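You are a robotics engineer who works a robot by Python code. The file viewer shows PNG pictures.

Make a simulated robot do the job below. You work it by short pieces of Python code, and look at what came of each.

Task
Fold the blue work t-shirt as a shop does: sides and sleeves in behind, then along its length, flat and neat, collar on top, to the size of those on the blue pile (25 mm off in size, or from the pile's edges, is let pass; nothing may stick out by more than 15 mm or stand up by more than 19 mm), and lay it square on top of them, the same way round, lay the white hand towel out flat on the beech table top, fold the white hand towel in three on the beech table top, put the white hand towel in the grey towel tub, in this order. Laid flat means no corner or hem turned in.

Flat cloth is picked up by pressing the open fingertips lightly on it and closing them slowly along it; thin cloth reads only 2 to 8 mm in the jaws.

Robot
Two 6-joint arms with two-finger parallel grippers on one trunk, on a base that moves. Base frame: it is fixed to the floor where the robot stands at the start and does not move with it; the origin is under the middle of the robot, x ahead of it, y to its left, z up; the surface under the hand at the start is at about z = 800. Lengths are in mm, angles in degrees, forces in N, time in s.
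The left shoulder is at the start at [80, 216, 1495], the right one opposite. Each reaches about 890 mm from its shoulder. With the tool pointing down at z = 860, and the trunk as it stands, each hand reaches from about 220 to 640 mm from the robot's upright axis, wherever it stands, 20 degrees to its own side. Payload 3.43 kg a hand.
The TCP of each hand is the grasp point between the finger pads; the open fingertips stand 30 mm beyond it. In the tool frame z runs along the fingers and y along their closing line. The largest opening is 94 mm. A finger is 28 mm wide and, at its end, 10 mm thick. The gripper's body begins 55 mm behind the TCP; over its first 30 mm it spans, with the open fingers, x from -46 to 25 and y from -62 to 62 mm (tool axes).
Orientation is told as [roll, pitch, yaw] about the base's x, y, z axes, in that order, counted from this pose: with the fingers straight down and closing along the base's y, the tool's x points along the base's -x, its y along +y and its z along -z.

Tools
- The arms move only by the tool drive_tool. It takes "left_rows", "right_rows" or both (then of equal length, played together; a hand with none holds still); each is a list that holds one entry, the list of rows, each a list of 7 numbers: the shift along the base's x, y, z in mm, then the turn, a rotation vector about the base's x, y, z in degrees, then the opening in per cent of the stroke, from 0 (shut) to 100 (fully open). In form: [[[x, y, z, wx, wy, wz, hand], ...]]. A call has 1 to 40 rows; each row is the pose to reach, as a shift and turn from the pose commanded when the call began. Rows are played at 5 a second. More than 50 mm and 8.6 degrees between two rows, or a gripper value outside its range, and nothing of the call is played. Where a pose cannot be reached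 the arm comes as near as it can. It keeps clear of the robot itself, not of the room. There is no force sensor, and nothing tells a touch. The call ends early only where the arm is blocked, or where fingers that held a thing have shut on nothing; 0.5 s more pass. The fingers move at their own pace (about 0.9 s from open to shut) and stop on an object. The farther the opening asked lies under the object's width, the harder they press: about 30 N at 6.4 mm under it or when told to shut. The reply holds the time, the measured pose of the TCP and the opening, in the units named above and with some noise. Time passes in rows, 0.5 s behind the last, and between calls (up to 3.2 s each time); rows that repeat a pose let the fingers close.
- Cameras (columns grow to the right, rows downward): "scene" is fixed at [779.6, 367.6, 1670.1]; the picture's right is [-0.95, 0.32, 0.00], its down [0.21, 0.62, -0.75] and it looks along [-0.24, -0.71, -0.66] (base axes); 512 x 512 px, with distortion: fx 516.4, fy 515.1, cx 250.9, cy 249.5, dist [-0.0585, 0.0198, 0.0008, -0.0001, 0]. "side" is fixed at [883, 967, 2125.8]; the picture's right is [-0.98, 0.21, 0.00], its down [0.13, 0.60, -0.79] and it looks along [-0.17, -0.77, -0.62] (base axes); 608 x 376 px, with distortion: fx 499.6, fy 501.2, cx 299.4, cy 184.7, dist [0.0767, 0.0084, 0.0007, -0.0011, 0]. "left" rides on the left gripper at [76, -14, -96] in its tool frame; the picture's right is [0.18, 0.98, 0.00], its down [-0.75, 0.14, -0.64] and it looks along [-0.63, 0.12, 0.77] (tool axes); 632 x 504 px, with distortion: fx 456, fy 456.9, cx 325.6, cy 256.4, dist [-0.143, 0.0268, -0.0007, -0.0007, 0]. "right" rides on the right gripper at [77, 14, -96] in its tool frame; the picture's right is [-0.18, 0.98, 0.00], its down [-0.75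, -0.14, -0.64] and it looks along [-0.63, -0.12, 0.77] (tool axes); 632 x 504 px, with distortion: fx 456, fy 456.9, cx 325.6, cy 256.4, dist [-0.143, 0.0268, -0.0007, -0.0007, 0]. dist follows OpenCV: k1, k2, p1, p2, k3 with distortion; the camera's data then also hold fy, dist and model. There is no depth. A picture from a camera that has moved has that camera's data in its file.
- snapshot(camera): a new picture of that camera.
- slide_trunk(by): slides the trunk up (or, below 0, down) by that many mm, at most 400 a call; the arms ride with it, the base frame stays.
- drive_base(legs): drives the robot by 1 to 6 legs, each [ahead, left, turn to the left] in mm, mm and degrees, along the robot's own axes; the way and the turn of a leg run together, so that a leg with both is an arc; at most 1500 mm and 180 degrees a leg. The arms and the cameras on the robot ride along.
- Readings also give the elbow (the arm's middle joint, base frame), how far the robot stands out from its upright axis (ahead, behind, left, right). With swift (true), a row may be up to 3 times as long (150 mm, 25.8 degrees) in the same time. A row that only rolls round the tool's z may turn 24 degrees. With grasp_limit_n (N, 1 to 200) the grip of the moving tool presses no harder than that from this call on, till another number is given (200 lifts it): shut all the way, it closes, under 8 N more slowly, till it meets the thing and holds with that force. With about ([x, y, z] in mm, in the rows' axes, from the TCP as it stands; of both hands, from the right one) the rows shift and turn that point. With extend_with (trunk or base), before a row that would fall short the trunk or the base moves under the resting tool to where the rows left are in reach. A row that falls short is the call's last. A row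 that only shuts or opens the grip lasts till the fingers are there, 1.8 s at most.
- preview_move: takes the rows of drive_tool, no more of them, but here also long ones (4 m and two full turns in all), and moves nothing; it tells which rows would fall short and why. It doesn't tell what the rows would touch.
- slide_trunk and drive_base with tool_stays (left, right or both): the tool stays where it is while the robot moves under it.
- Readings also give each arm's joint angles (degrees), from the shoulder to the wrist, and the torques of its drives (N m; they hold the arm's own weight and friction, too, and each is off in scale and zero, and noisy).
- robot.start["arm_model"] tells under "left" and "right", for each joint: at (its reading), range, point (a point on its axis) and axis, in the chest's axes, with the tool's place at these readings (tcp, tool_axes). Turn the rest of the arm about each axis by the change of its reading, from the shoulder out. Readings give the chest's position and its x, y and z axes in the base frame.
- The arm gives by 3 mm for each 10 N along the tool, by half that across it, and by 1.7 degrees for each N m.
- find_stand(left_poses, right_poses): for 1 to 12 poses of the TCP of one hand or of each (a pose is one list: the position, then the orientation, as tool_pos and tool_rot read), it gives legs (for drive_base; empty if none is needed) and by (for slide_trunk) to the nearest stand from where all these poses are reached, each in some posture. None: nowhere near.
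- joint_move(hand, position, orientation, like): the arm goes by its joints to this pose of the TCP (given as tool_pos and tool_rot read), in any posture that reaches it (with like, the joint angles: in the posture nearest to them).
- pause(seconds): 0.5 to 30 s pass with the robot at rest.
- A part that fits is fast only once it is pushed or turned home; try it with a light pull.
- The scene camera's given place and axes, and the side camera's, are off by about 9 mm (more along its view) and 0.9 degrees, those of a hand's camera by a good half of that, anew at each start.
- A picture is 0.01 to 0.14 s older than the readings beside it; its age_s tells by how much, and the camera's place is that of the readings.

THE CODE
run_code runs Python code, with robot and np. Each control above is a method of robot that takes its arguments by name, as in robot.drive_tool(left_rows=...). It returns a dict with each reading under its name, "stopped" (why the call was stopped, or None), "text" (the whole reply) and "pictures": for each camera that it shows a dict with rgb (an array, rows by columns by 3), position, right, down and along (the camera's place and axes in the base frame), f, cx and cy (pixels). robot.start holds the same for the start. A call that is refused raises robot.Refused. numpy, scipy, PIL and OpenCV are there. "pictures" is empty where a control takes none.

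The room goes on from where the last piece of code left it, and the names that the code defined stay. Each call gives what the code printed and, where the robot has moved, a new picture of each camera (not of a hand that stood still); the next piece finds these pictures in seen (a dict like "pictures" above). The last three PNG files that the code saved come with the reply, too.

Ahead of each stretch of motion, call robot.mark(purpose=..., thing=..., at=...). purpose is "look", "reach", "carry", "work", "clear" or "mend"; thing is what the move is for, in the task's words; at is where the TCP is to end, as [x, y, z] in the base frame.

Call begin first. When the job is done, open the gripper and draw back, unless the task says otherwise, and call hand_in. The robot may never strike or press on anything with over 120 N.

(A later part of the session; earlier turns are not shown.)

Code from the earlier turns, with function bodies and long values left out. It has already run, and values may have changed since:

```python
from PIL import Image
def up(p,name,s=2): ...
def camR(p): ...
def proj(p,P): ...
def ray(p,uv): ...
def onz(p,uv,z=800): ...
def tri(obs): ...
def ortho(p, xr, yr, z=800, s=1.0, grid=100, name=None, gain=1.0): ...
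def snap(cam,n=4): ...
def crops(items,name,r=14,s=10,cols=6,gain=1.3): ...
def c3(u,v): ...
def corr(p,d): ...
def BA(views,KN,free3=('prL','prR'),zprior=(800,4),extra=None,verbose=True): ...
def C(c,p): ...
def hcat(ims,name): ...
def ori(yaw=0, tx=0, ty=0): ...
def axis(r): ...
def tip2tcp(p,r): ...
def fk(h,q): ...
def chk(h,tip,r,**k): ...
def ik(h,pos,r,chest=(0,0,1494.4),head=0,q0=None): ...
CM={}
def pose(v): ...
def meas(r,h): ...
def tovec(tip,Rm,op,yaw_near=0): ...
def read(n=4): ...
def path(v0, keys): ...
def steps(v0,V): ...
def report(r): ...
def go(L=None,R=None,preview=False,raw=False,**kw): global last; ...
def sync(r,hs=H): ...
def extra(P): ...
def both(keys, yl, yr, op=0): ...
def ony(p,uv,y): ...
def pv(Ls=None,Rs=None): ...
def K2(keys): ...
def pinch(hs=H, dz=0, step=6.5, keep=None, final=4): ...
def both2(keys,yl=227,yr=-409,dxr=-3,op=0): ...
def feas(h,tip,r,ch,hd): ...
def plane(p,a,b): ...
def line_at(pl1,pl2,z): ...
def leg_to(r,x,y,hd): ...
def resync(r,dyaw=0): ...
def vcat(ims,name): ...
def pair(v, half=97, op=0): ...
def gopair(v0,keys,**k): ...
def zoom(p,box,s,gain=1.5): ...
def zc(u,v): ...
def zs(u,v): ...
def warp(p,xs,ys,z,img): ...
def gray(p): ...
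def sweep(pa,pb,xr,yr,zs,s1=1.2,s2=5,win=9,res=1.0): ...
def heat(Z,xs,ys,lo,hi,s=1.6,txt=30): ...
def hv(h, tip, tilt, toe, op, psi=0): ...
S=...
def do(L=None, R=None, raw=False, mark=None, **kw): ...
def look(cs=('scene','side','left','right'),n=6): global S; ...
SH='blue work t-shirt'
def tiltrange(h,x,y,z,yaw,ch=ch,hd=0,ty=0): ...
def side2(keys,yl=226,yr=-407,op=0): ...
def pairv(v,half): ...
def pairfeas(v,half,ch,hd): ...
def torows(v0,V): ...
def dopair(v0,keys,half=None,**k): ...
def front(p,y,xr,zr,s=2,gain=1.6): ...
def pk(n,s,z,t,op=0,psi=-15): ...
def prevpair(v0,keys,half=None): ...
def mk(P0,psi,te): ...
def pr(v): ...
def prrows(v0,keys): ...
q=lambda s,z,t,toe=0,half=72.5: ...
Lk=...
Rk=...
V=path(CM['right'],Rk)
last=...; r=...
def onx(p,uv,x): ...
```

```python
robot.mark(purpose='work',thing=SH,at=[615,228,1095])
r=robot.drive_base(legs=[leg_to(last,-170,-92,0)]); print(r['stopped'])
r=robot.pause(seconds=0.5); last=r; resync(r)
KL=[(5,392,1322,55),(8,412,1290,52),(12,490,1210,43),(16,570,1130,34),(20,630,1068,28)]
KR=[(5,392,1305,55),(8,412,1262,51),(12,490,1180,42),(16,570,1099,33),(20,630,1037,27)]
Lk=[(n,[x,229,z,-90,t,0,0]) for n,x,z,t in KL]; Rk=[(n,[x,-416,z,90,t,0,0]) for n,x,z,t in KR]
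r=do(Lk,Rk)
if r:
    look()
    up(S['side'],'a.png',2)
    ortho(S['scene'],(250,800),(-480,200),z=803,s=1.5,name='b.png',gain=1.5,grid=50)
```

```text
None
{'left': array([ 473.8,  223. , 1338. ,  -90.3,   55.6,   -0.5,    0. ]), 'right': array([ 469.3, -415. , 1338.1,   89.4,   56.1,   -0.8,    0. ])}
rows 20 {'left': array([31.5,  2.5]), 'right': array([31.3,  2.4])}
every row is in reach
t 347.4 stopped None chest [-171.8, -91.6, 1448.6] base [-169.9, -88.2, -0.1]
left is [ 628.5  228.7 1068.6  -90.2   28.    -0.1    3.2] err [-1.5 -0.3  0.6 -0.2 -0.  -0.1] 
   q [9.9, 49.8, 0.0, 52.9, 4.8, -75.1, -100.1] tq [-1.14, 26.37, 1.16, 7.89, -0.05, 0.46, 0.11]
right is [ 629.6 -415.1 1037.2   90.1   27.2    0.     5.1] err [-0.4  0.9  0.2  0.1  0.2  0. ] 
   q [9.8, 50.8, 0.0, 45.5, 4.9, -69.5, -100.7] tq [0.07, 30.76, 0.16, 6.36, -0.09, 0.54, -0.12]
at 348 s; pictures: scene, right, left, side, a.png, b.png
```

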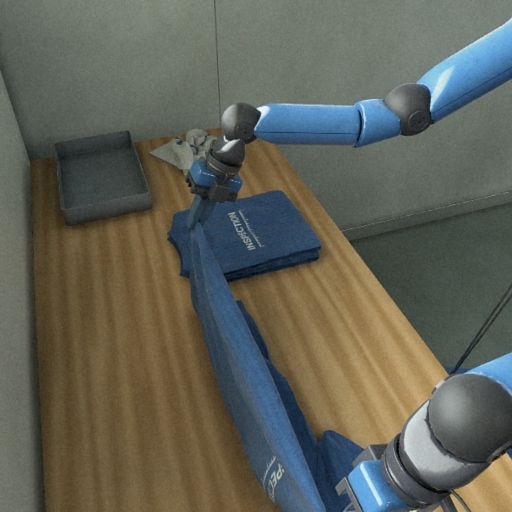

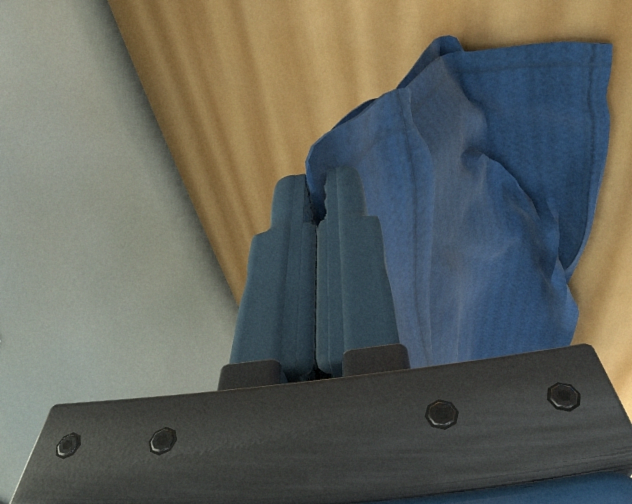

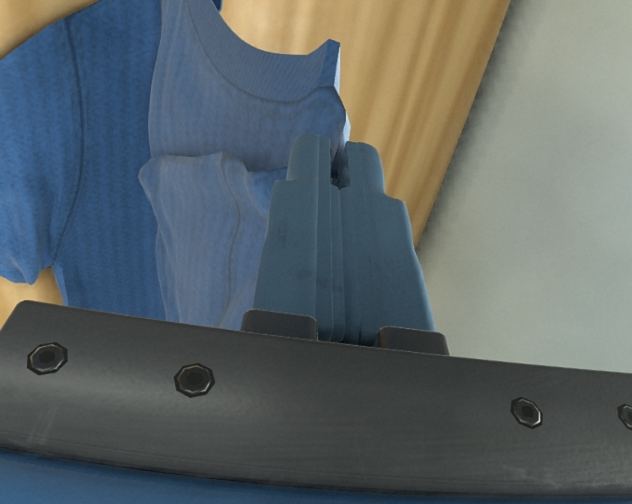

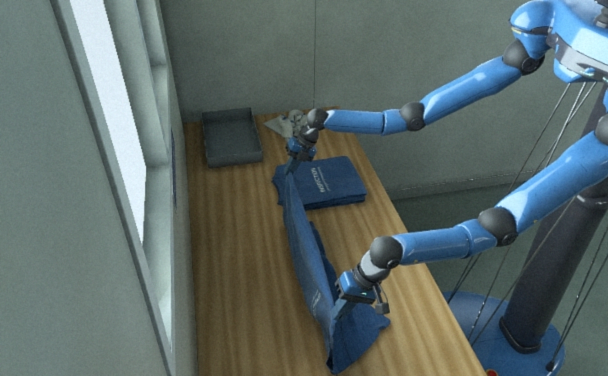

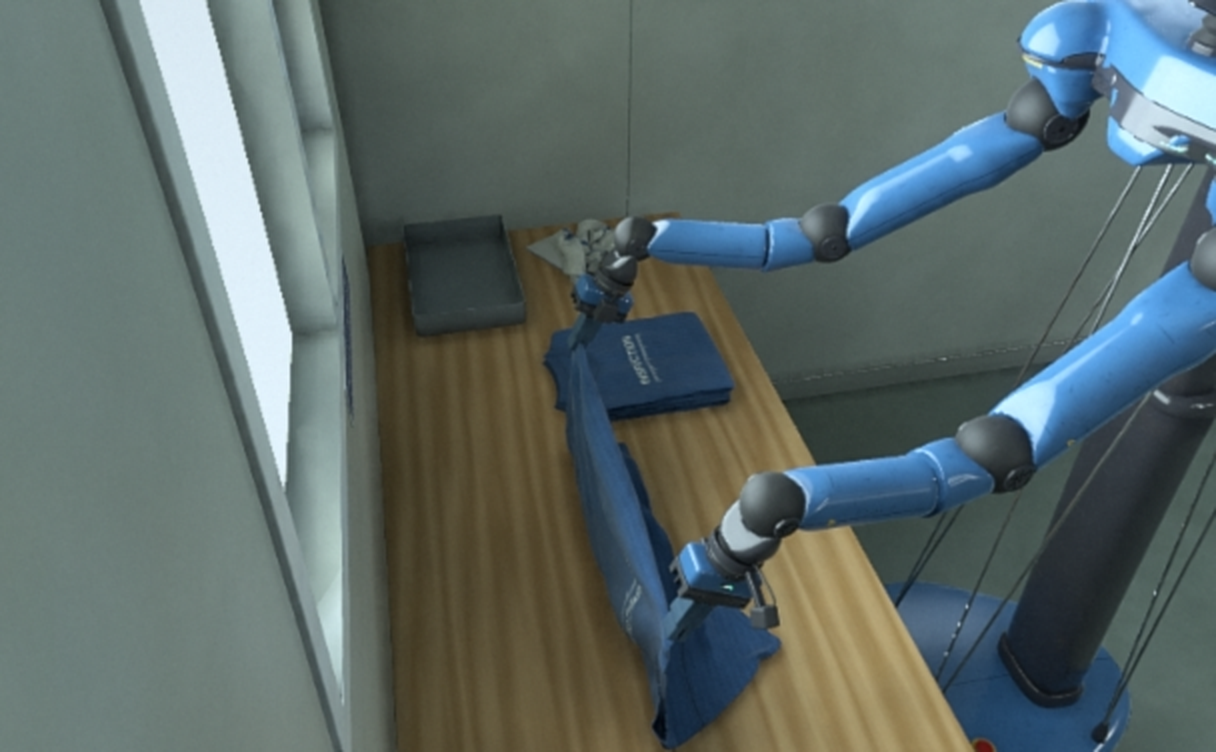

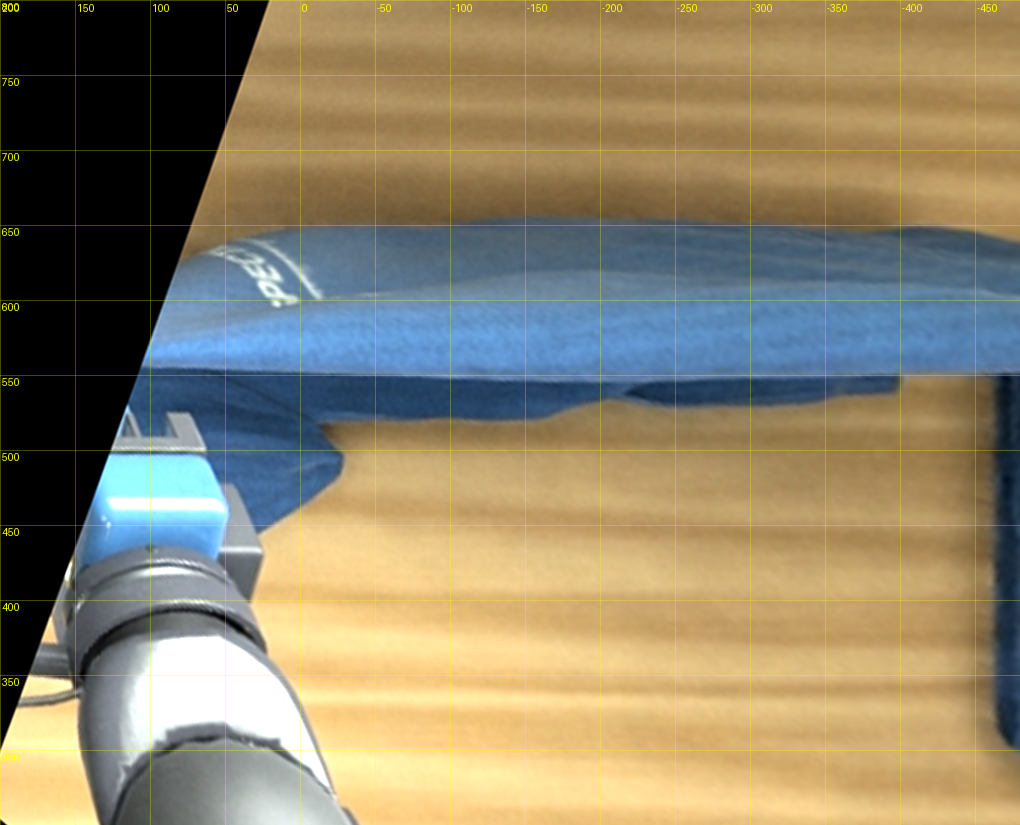

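```python
r=do([(5,[668,229,1068,-90,34,0,0])],[(5,[678,-417,1046,90,37,0,0])],mark=('work',SH,[651,229,1093]))
if r:
    look()
    ortho(S['right'],(450,750),(-480,-100),z=803,s=2.5,name='a.png',gain=1.5,grid=20)
    ortho(S['scene'],(350,750),(-480,200),z=803,s=1.8,name='b.png',gain=1.6,grid=50)
    ortho(S['left'],(380,750),(-100,300),z=803,s=2.2,name='c.png',gain=1.5,grid=20)
```

```text
rows 5 {'left': array([10.5,  1.8]), 'right': array([13.,  3.])}
every row is in reach
t 350.4 stopped None chest [-171.8, -91.7, 1448.6] base [-169.9, -88.2, -0.1]
left is [ 667.4  229.  1068.9  -89.8   33.8   -0.1    3.2] err [-0.6  0.   0.9  0.2 -0.2 -0.1] 
   q [9.7, 54.7, 0.0, 41.1, 6.1, -62.5, -100.6] tq [-1.18, 28.09, 1.03, 7.56, -0.04, 0.59, 0.12]
right is [ 678.3 -416.2 1046.4   90.2   36.7    0.1    5.1] err [ 0.3  0.8  0.4  0.2 -0.3  0.1] 
   q [9.7, 56.8, 0.0, 31.7, 7.6, -52.4, -102.6] tq [0.35, 31.62, 0.46, 6.63, -0.05, 0.71, -0.1]
at 351 s; pictures: scene, right, left, side, a.png, b.png, c.png
```

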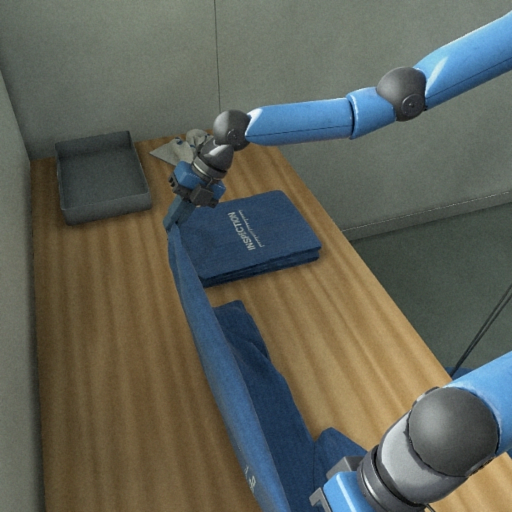

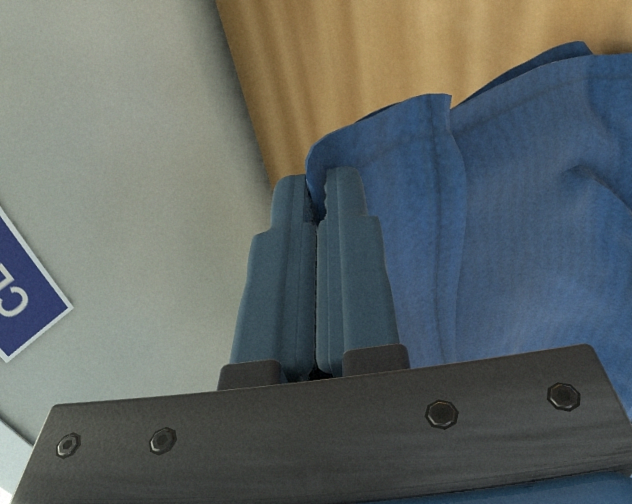

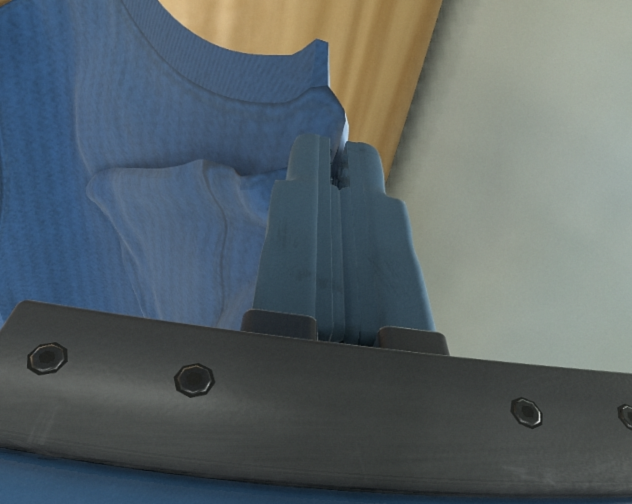

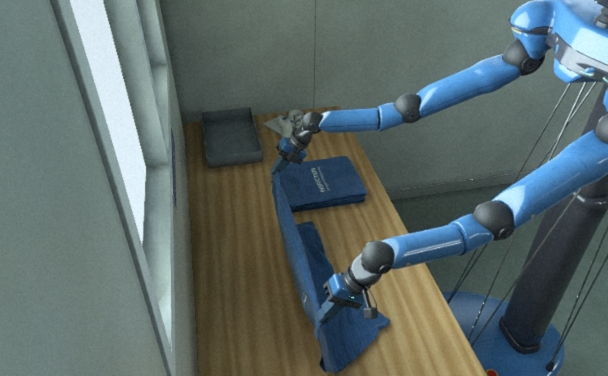

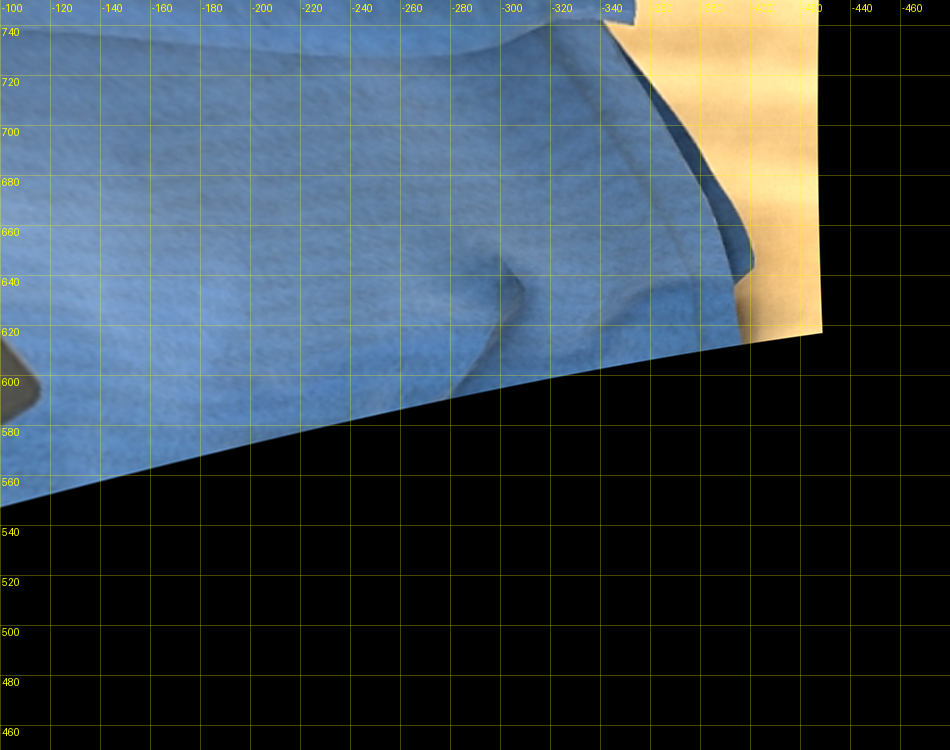

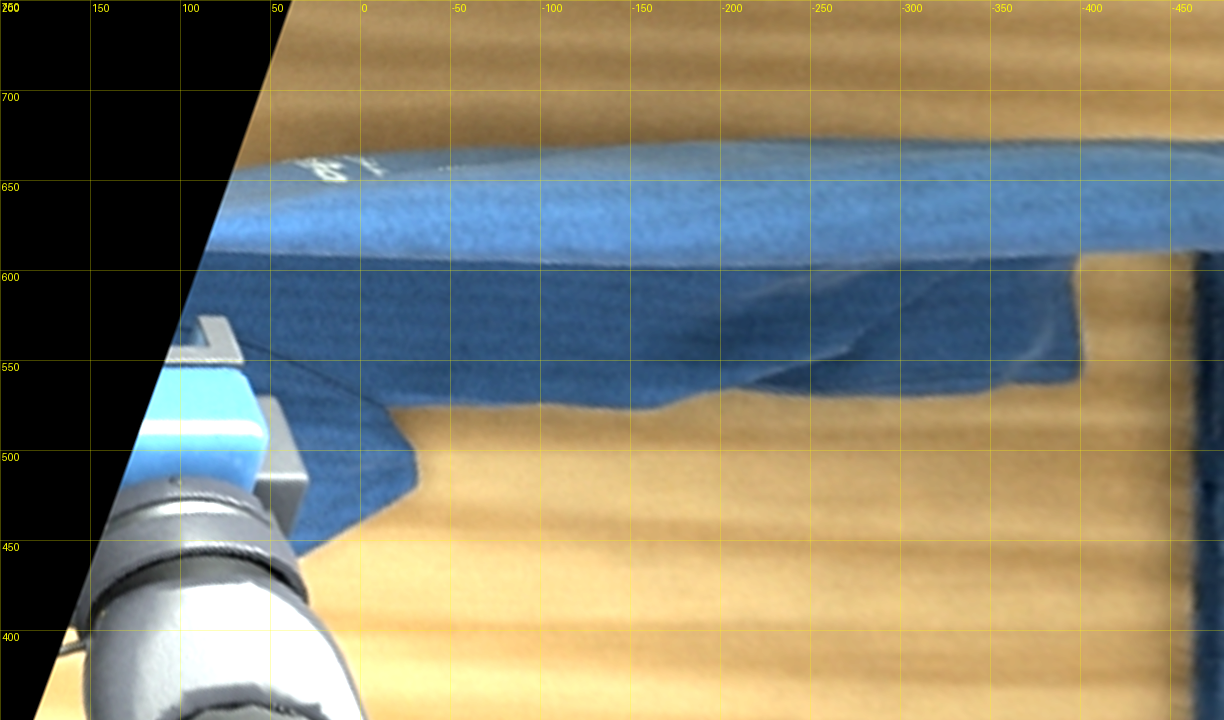

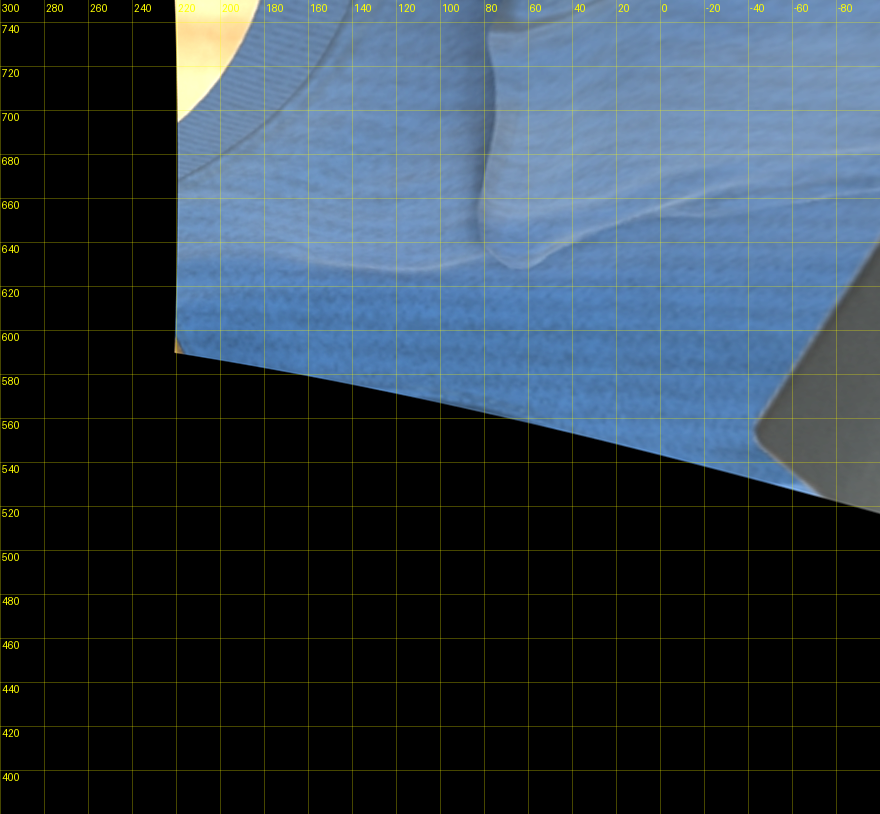

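```python
look()
a=up(S['scene']['rgb'],2) if False else None
Image.fromarray(S['scene']['rgb']).resize((1024,1024),Image.BICUBIC).save('a.png')
Image.fromarray(S['side']['rgb']).resize((1216,752),Image.BICUBIC).save('b.png')
hc=np.hstack([S['left']['rgb'],S['right']['rgb']]); Image.fromarray(hc).save('c.png')
```

```text
at 351 s; pictures: a.png, b.png, c.png
```

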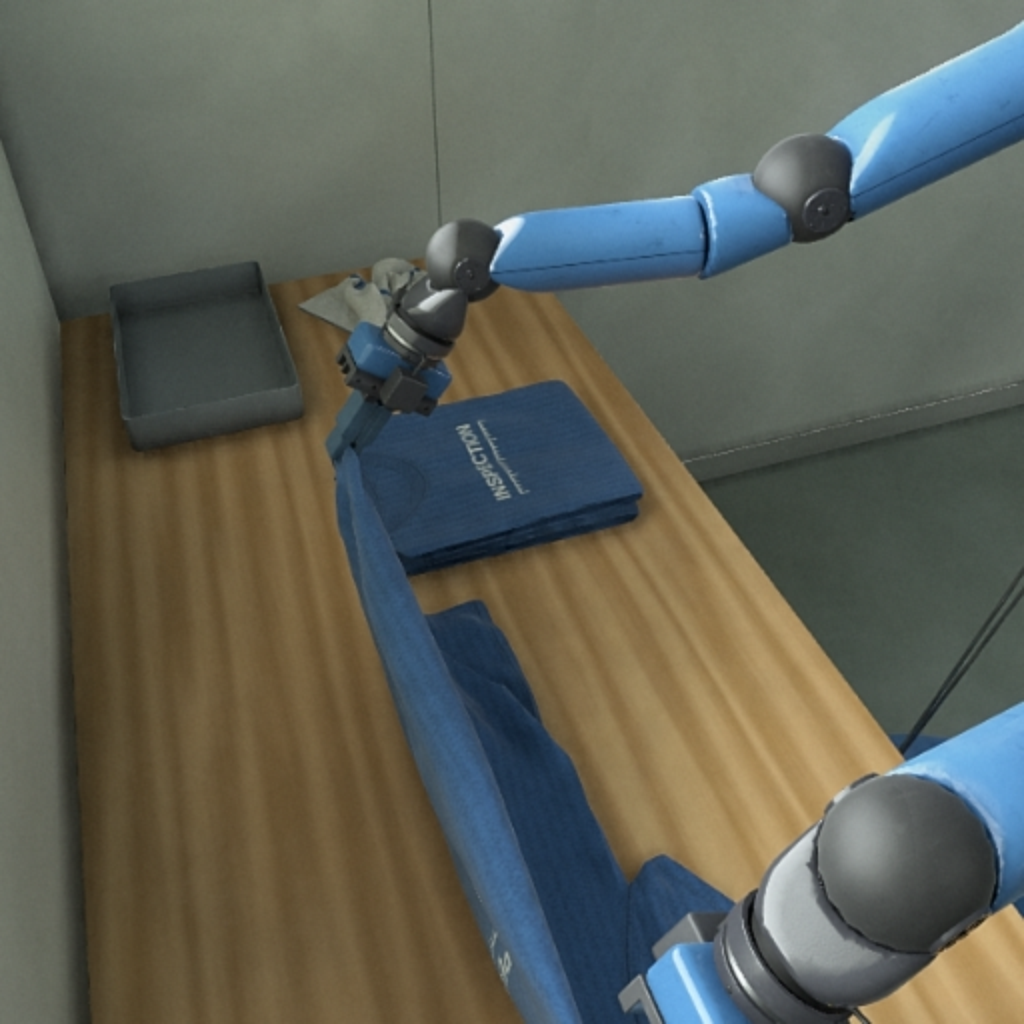

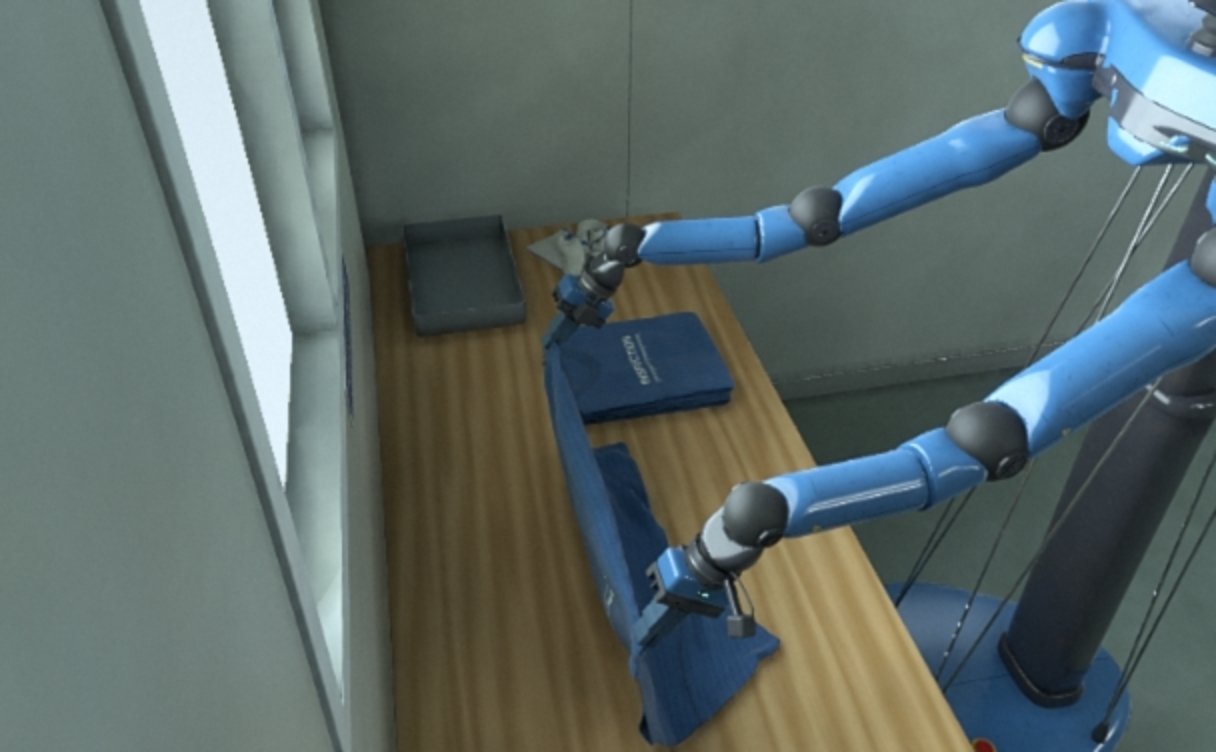

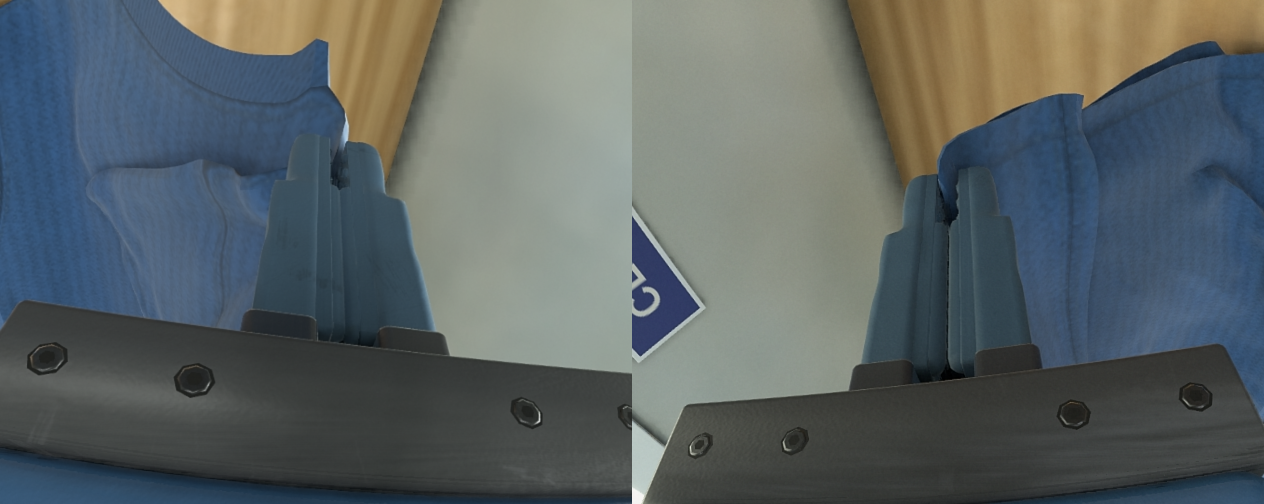

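```python
Lk=[(3,[604,229,1050,-90,29,0,0]),(6,[536,229,999,-90,24,0,0]),(9,[467,229,934,-90,19,0,0]),(12,[407,229,868,-90,14,0,0]),(15,[374,229,816,-90,10,0,0])]
Rk=[(3,[613,-417,1017,90,31,0,0]),(6,[555,-417,973,90,25,0,0]),(9,[496,-417,918,90,20,0,0]),(12,[445,-417,858,90,14,0,0]),(15,[417,-417,816,90,10,0,0])]
r=do(Lk,Rk,mark=('work',SH,[374,229,846]))
if r:
    look()
    A=ortho(S['side'],(250,800),(-520,330),z=806,s=1.5,gain=1.3,name='a.png')
    B=ortho(S['scene'],(250,800),(-520,330),z=806,s=1.5,gain=1.3,name='b.png')
```

```text
rows 15 {'left': array([31.5,  2. ]), 'right': array([27.8,  2.4])}
every row is in reach
t 354.4 stopped None chest [-172.1, -91.7, 1448.6] base [-169.9, -88.2, -0.1]
left is [372.8 229.1 818.  -90.1  10.   -0.1   3.2] err [-1.2  0.1  2.  -0.1 -0.  -0.1] 
   q [14.2, 13.7, 0.0, 72.9, 2.6, -76.9, -104.5] tq [-1.4, 16.61, 1.11, 6.91, -0.14, -0.03, 0.13]
right is [ 416.5 -416.   817.    89.9   10.1   -0.2    5.1] err [-0.5  1.   1.  -0.1  0.1 -0.2] 
   q [12.8, 22.0, 0.0, 60.5, 2.2, -72.6, -103.4] tq [-0.57, 19.71, 0.27, 5.96, -0.13, 0.12, -0.04]
at 355 s; pictures: scene, right, left, side, a.png, b.png
```

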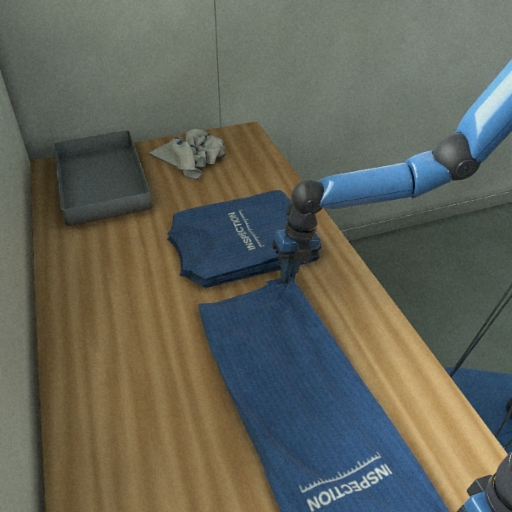

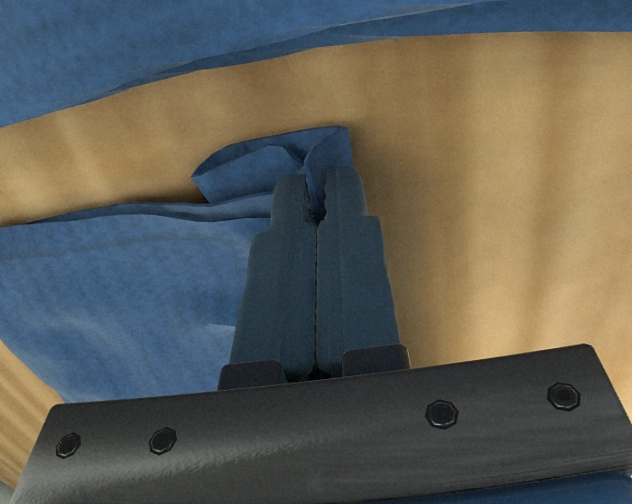

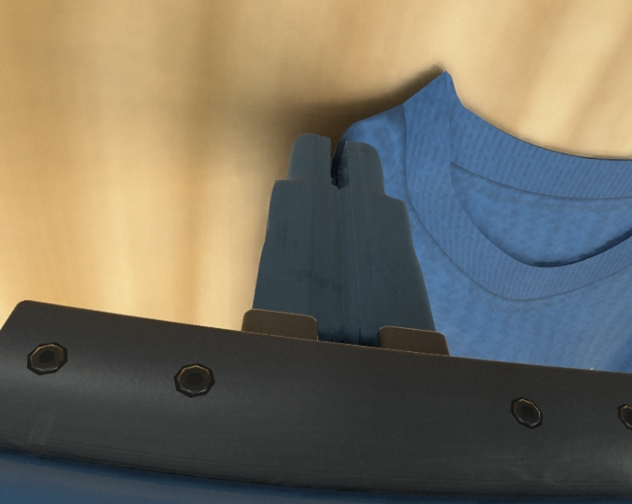

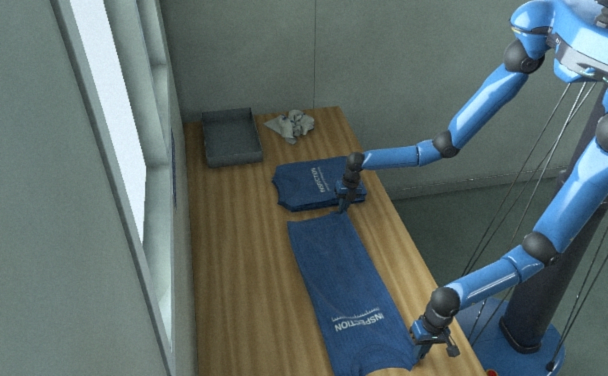

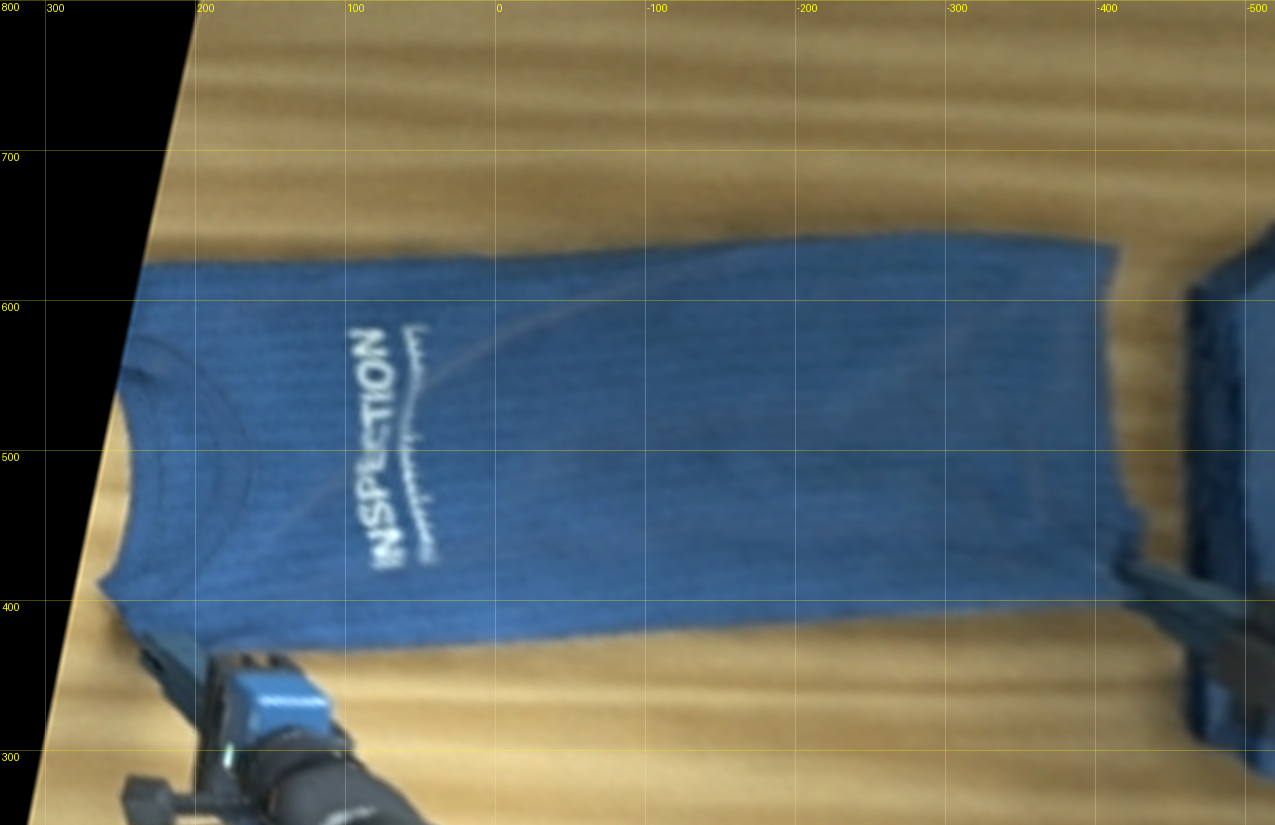

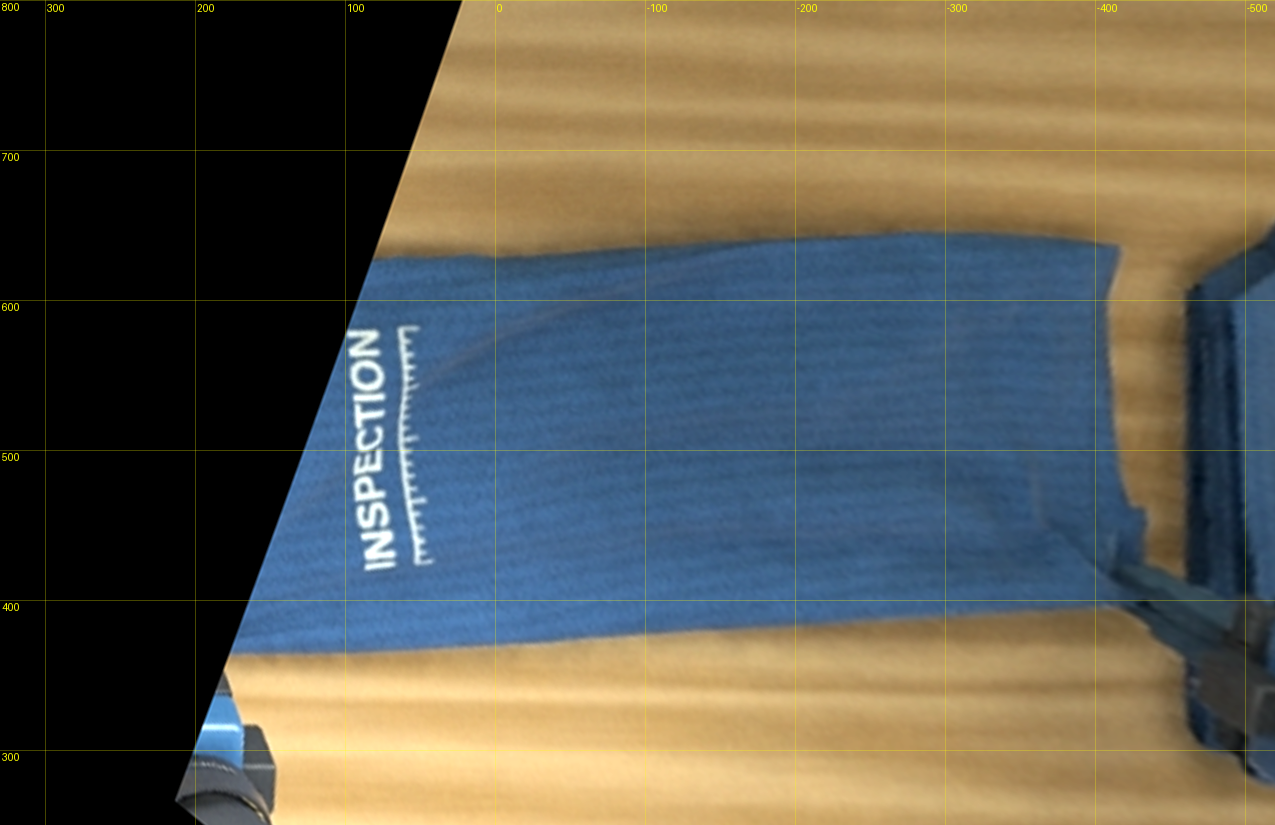

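```python
zoom(S['right'],(150,90,420,290),4,1.4).save('a.png')
zoom(S['scene'],(180,250,470,512),4,1.6).save('b.png')
zoom(S['side'],(270,190,450,376),6,1.6).save('c.png')
```

```text
at 355 s; pictures: a.png, b.png, c.png
```

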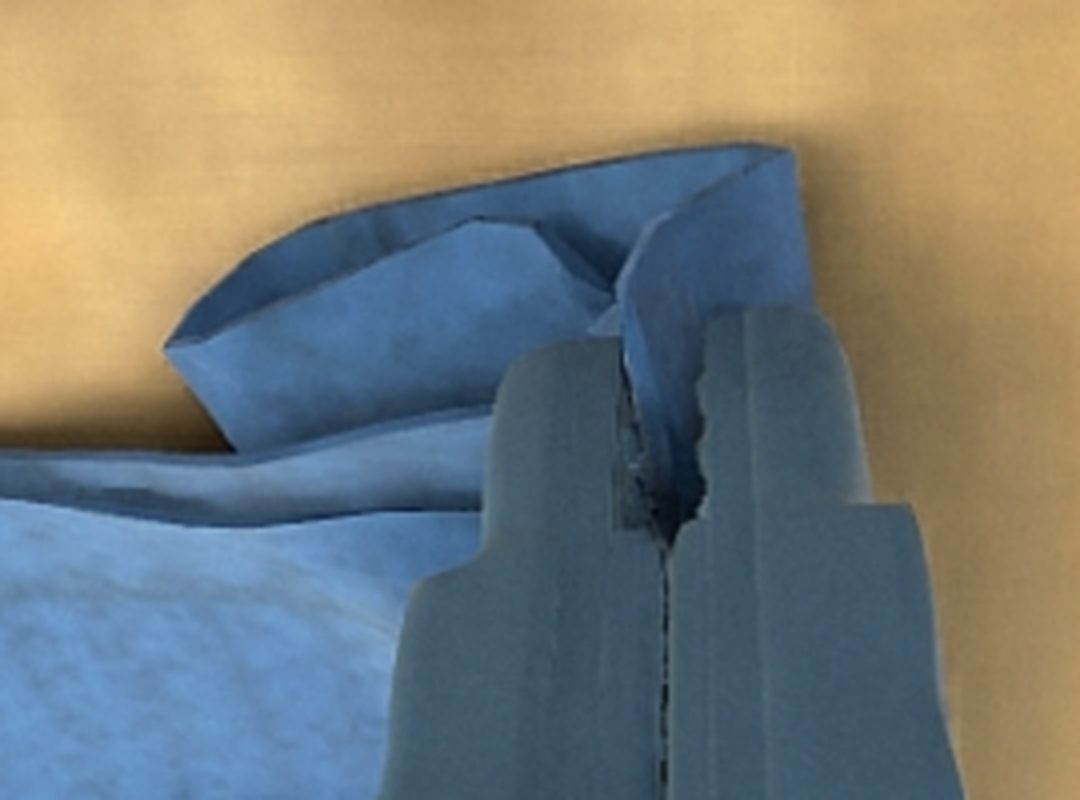

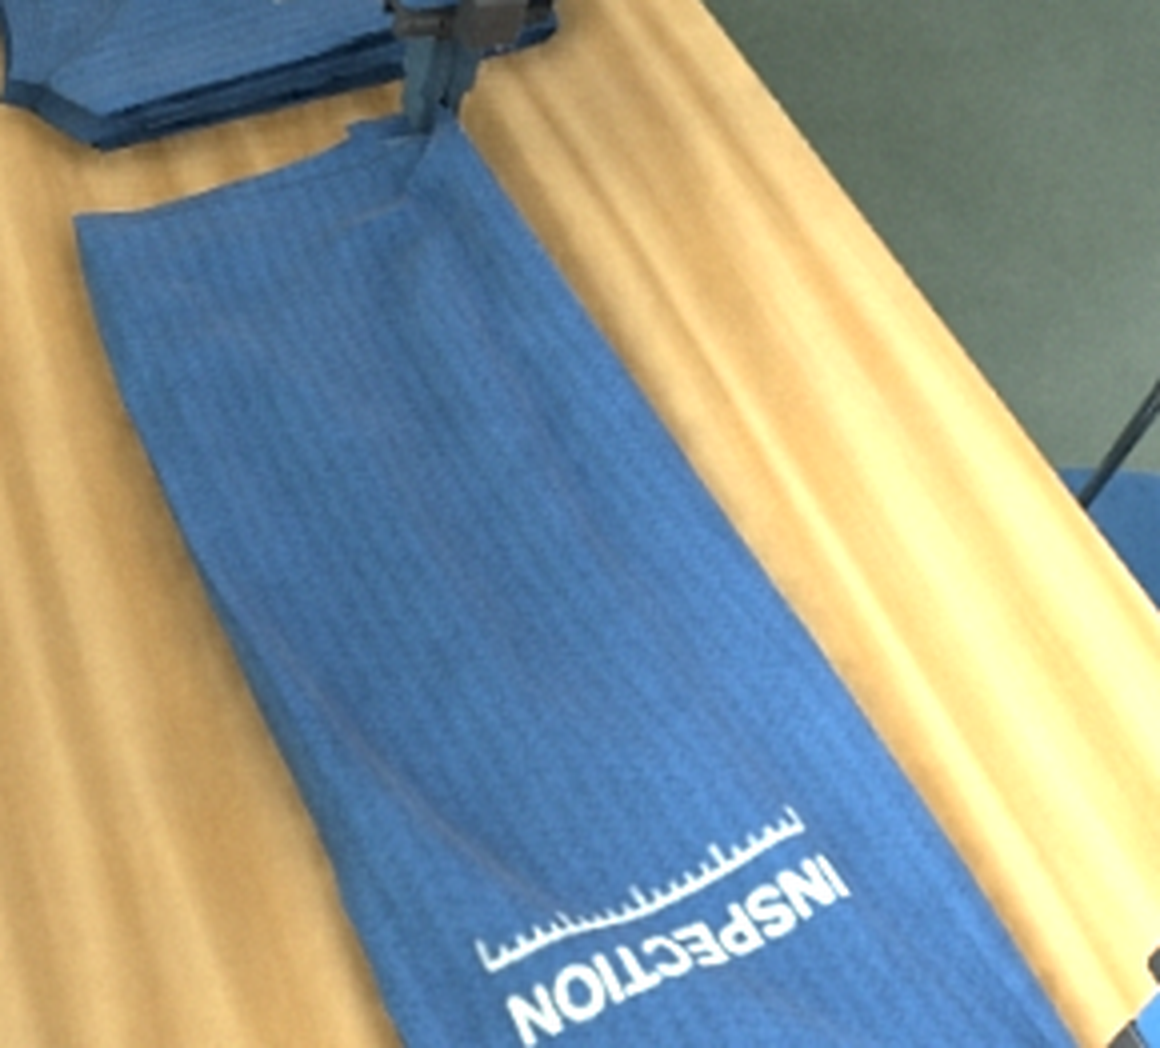

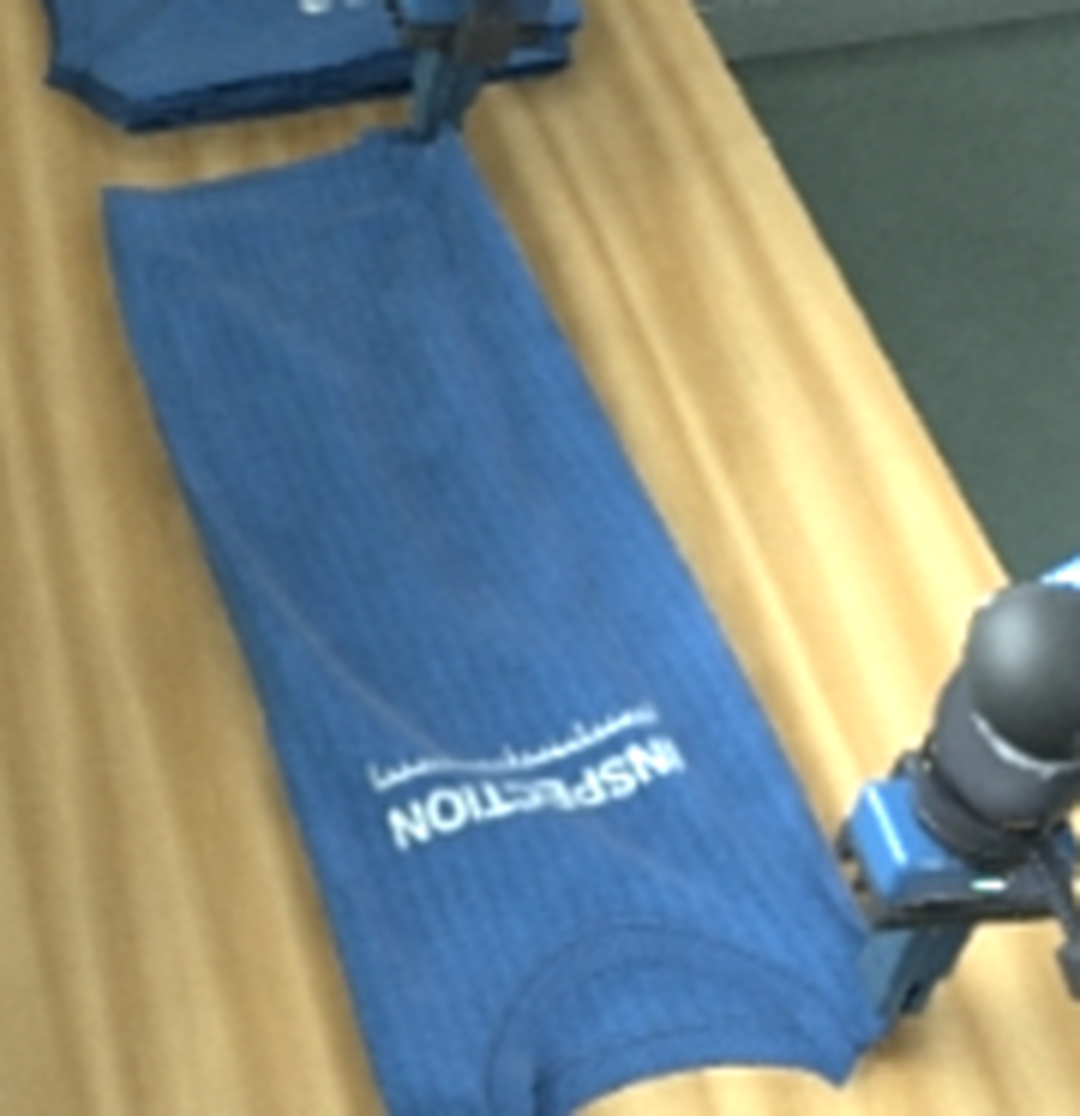

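```python
look(('scene','side'),12)
zs=np.arange(796,846,2.)
xs,ys,N=sweep(S['scene'],S['side'],(340,680),(-450,150),zs)
Z=zs[N.argmax(0)]; Z[N.max(0)<0.35]=np.nan
heat(Z,xs,ys,798,840,s=2).save('a.png')
```

```text
at 355 s; pictures: a.png
```

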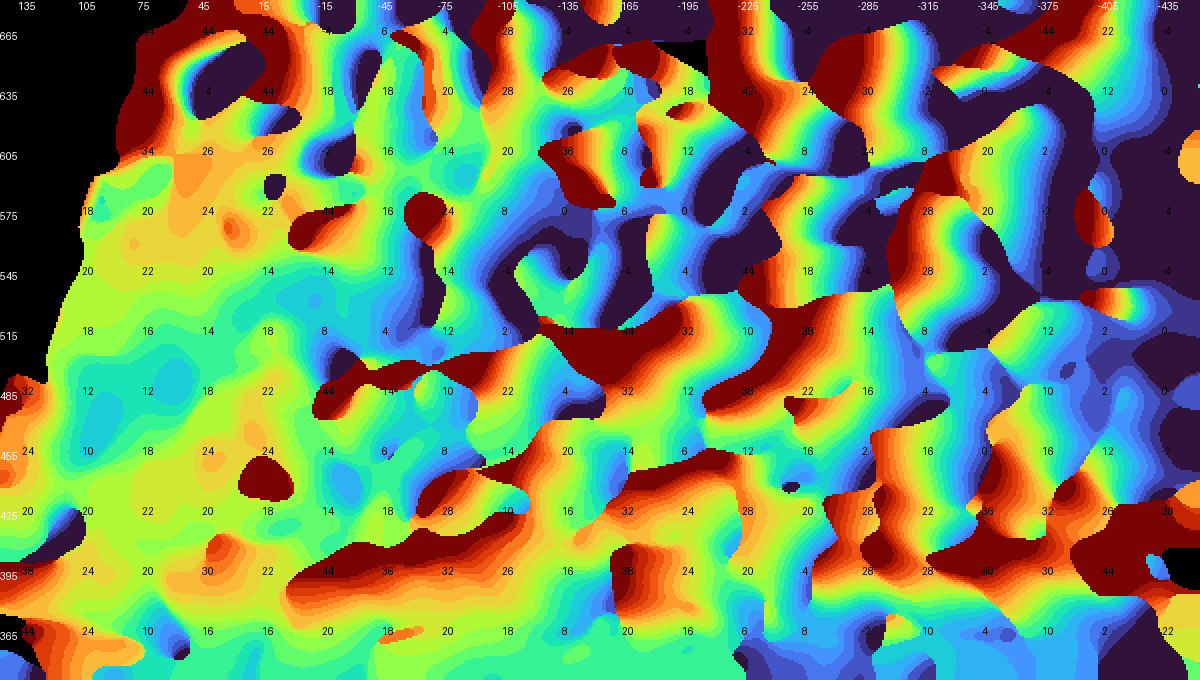

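```python
Lk=[(2,[372,229,811,-90,10,0,0]),(5,[361,229,811,-90,10,0,30]),(6,[360,229,816,-90,10,0,32]),(10,[345,225,905,-80,10,0,50])]
Rk=[(2,[413,-417,811,90,10,0,0]),(5,[402,-417,811,90,10,0,30]),(6,[401,-417,816,90,10,0,32]),(10,[385,-410,905,100,10,0,50])]
r=do(Lk,Rk,mark=('clear',SH,[345,225,935]))
if r:
    look()
    A=ortho(S['side'],(250,800),(-520,330),z=812,s=1.5,gain=1.3,name='a.png')
    B=ortho(S['left'],(250,700),(-50,350),z=812,s=2,gain=1.1,name='b.png')
```

```text
rows 10 {'left': array([30.6,  3.4]), 'right': array([30.7,  3.4])}
every row is in reach
t 357.1 stopped None chest [-172.2, -91.7, 1448.6] base [-169.9, -88.2, -0.1]
left is [343.9 225.7 906.8 -80.1  10.    0.   50.3] err [-1.1  0.7  1.8 -0.1  0.   0. ] 
   q [14.6, 8.6, 0.0, 95.7, 2.5, -94.6, -94.1] tq [-1.61, 15.22, 1.11, 6.68, 0.12, 0.07, 0.06]
right is [ 384.5 -409.1  906.    99.7   10.2    0.2   50.2] err [-0.5  0.9  1.  -0.3  0.2  0.2] 
   q [13.1, 15.0, 0.0, 87.0, 2.5, -92.0, -112.6] tq [-0.72, 18.61, 0.34, 5.61, 0.05, 0.19, -0.03]
at 357 s; pictures: scene, right, left, side, a.png, b.png
```

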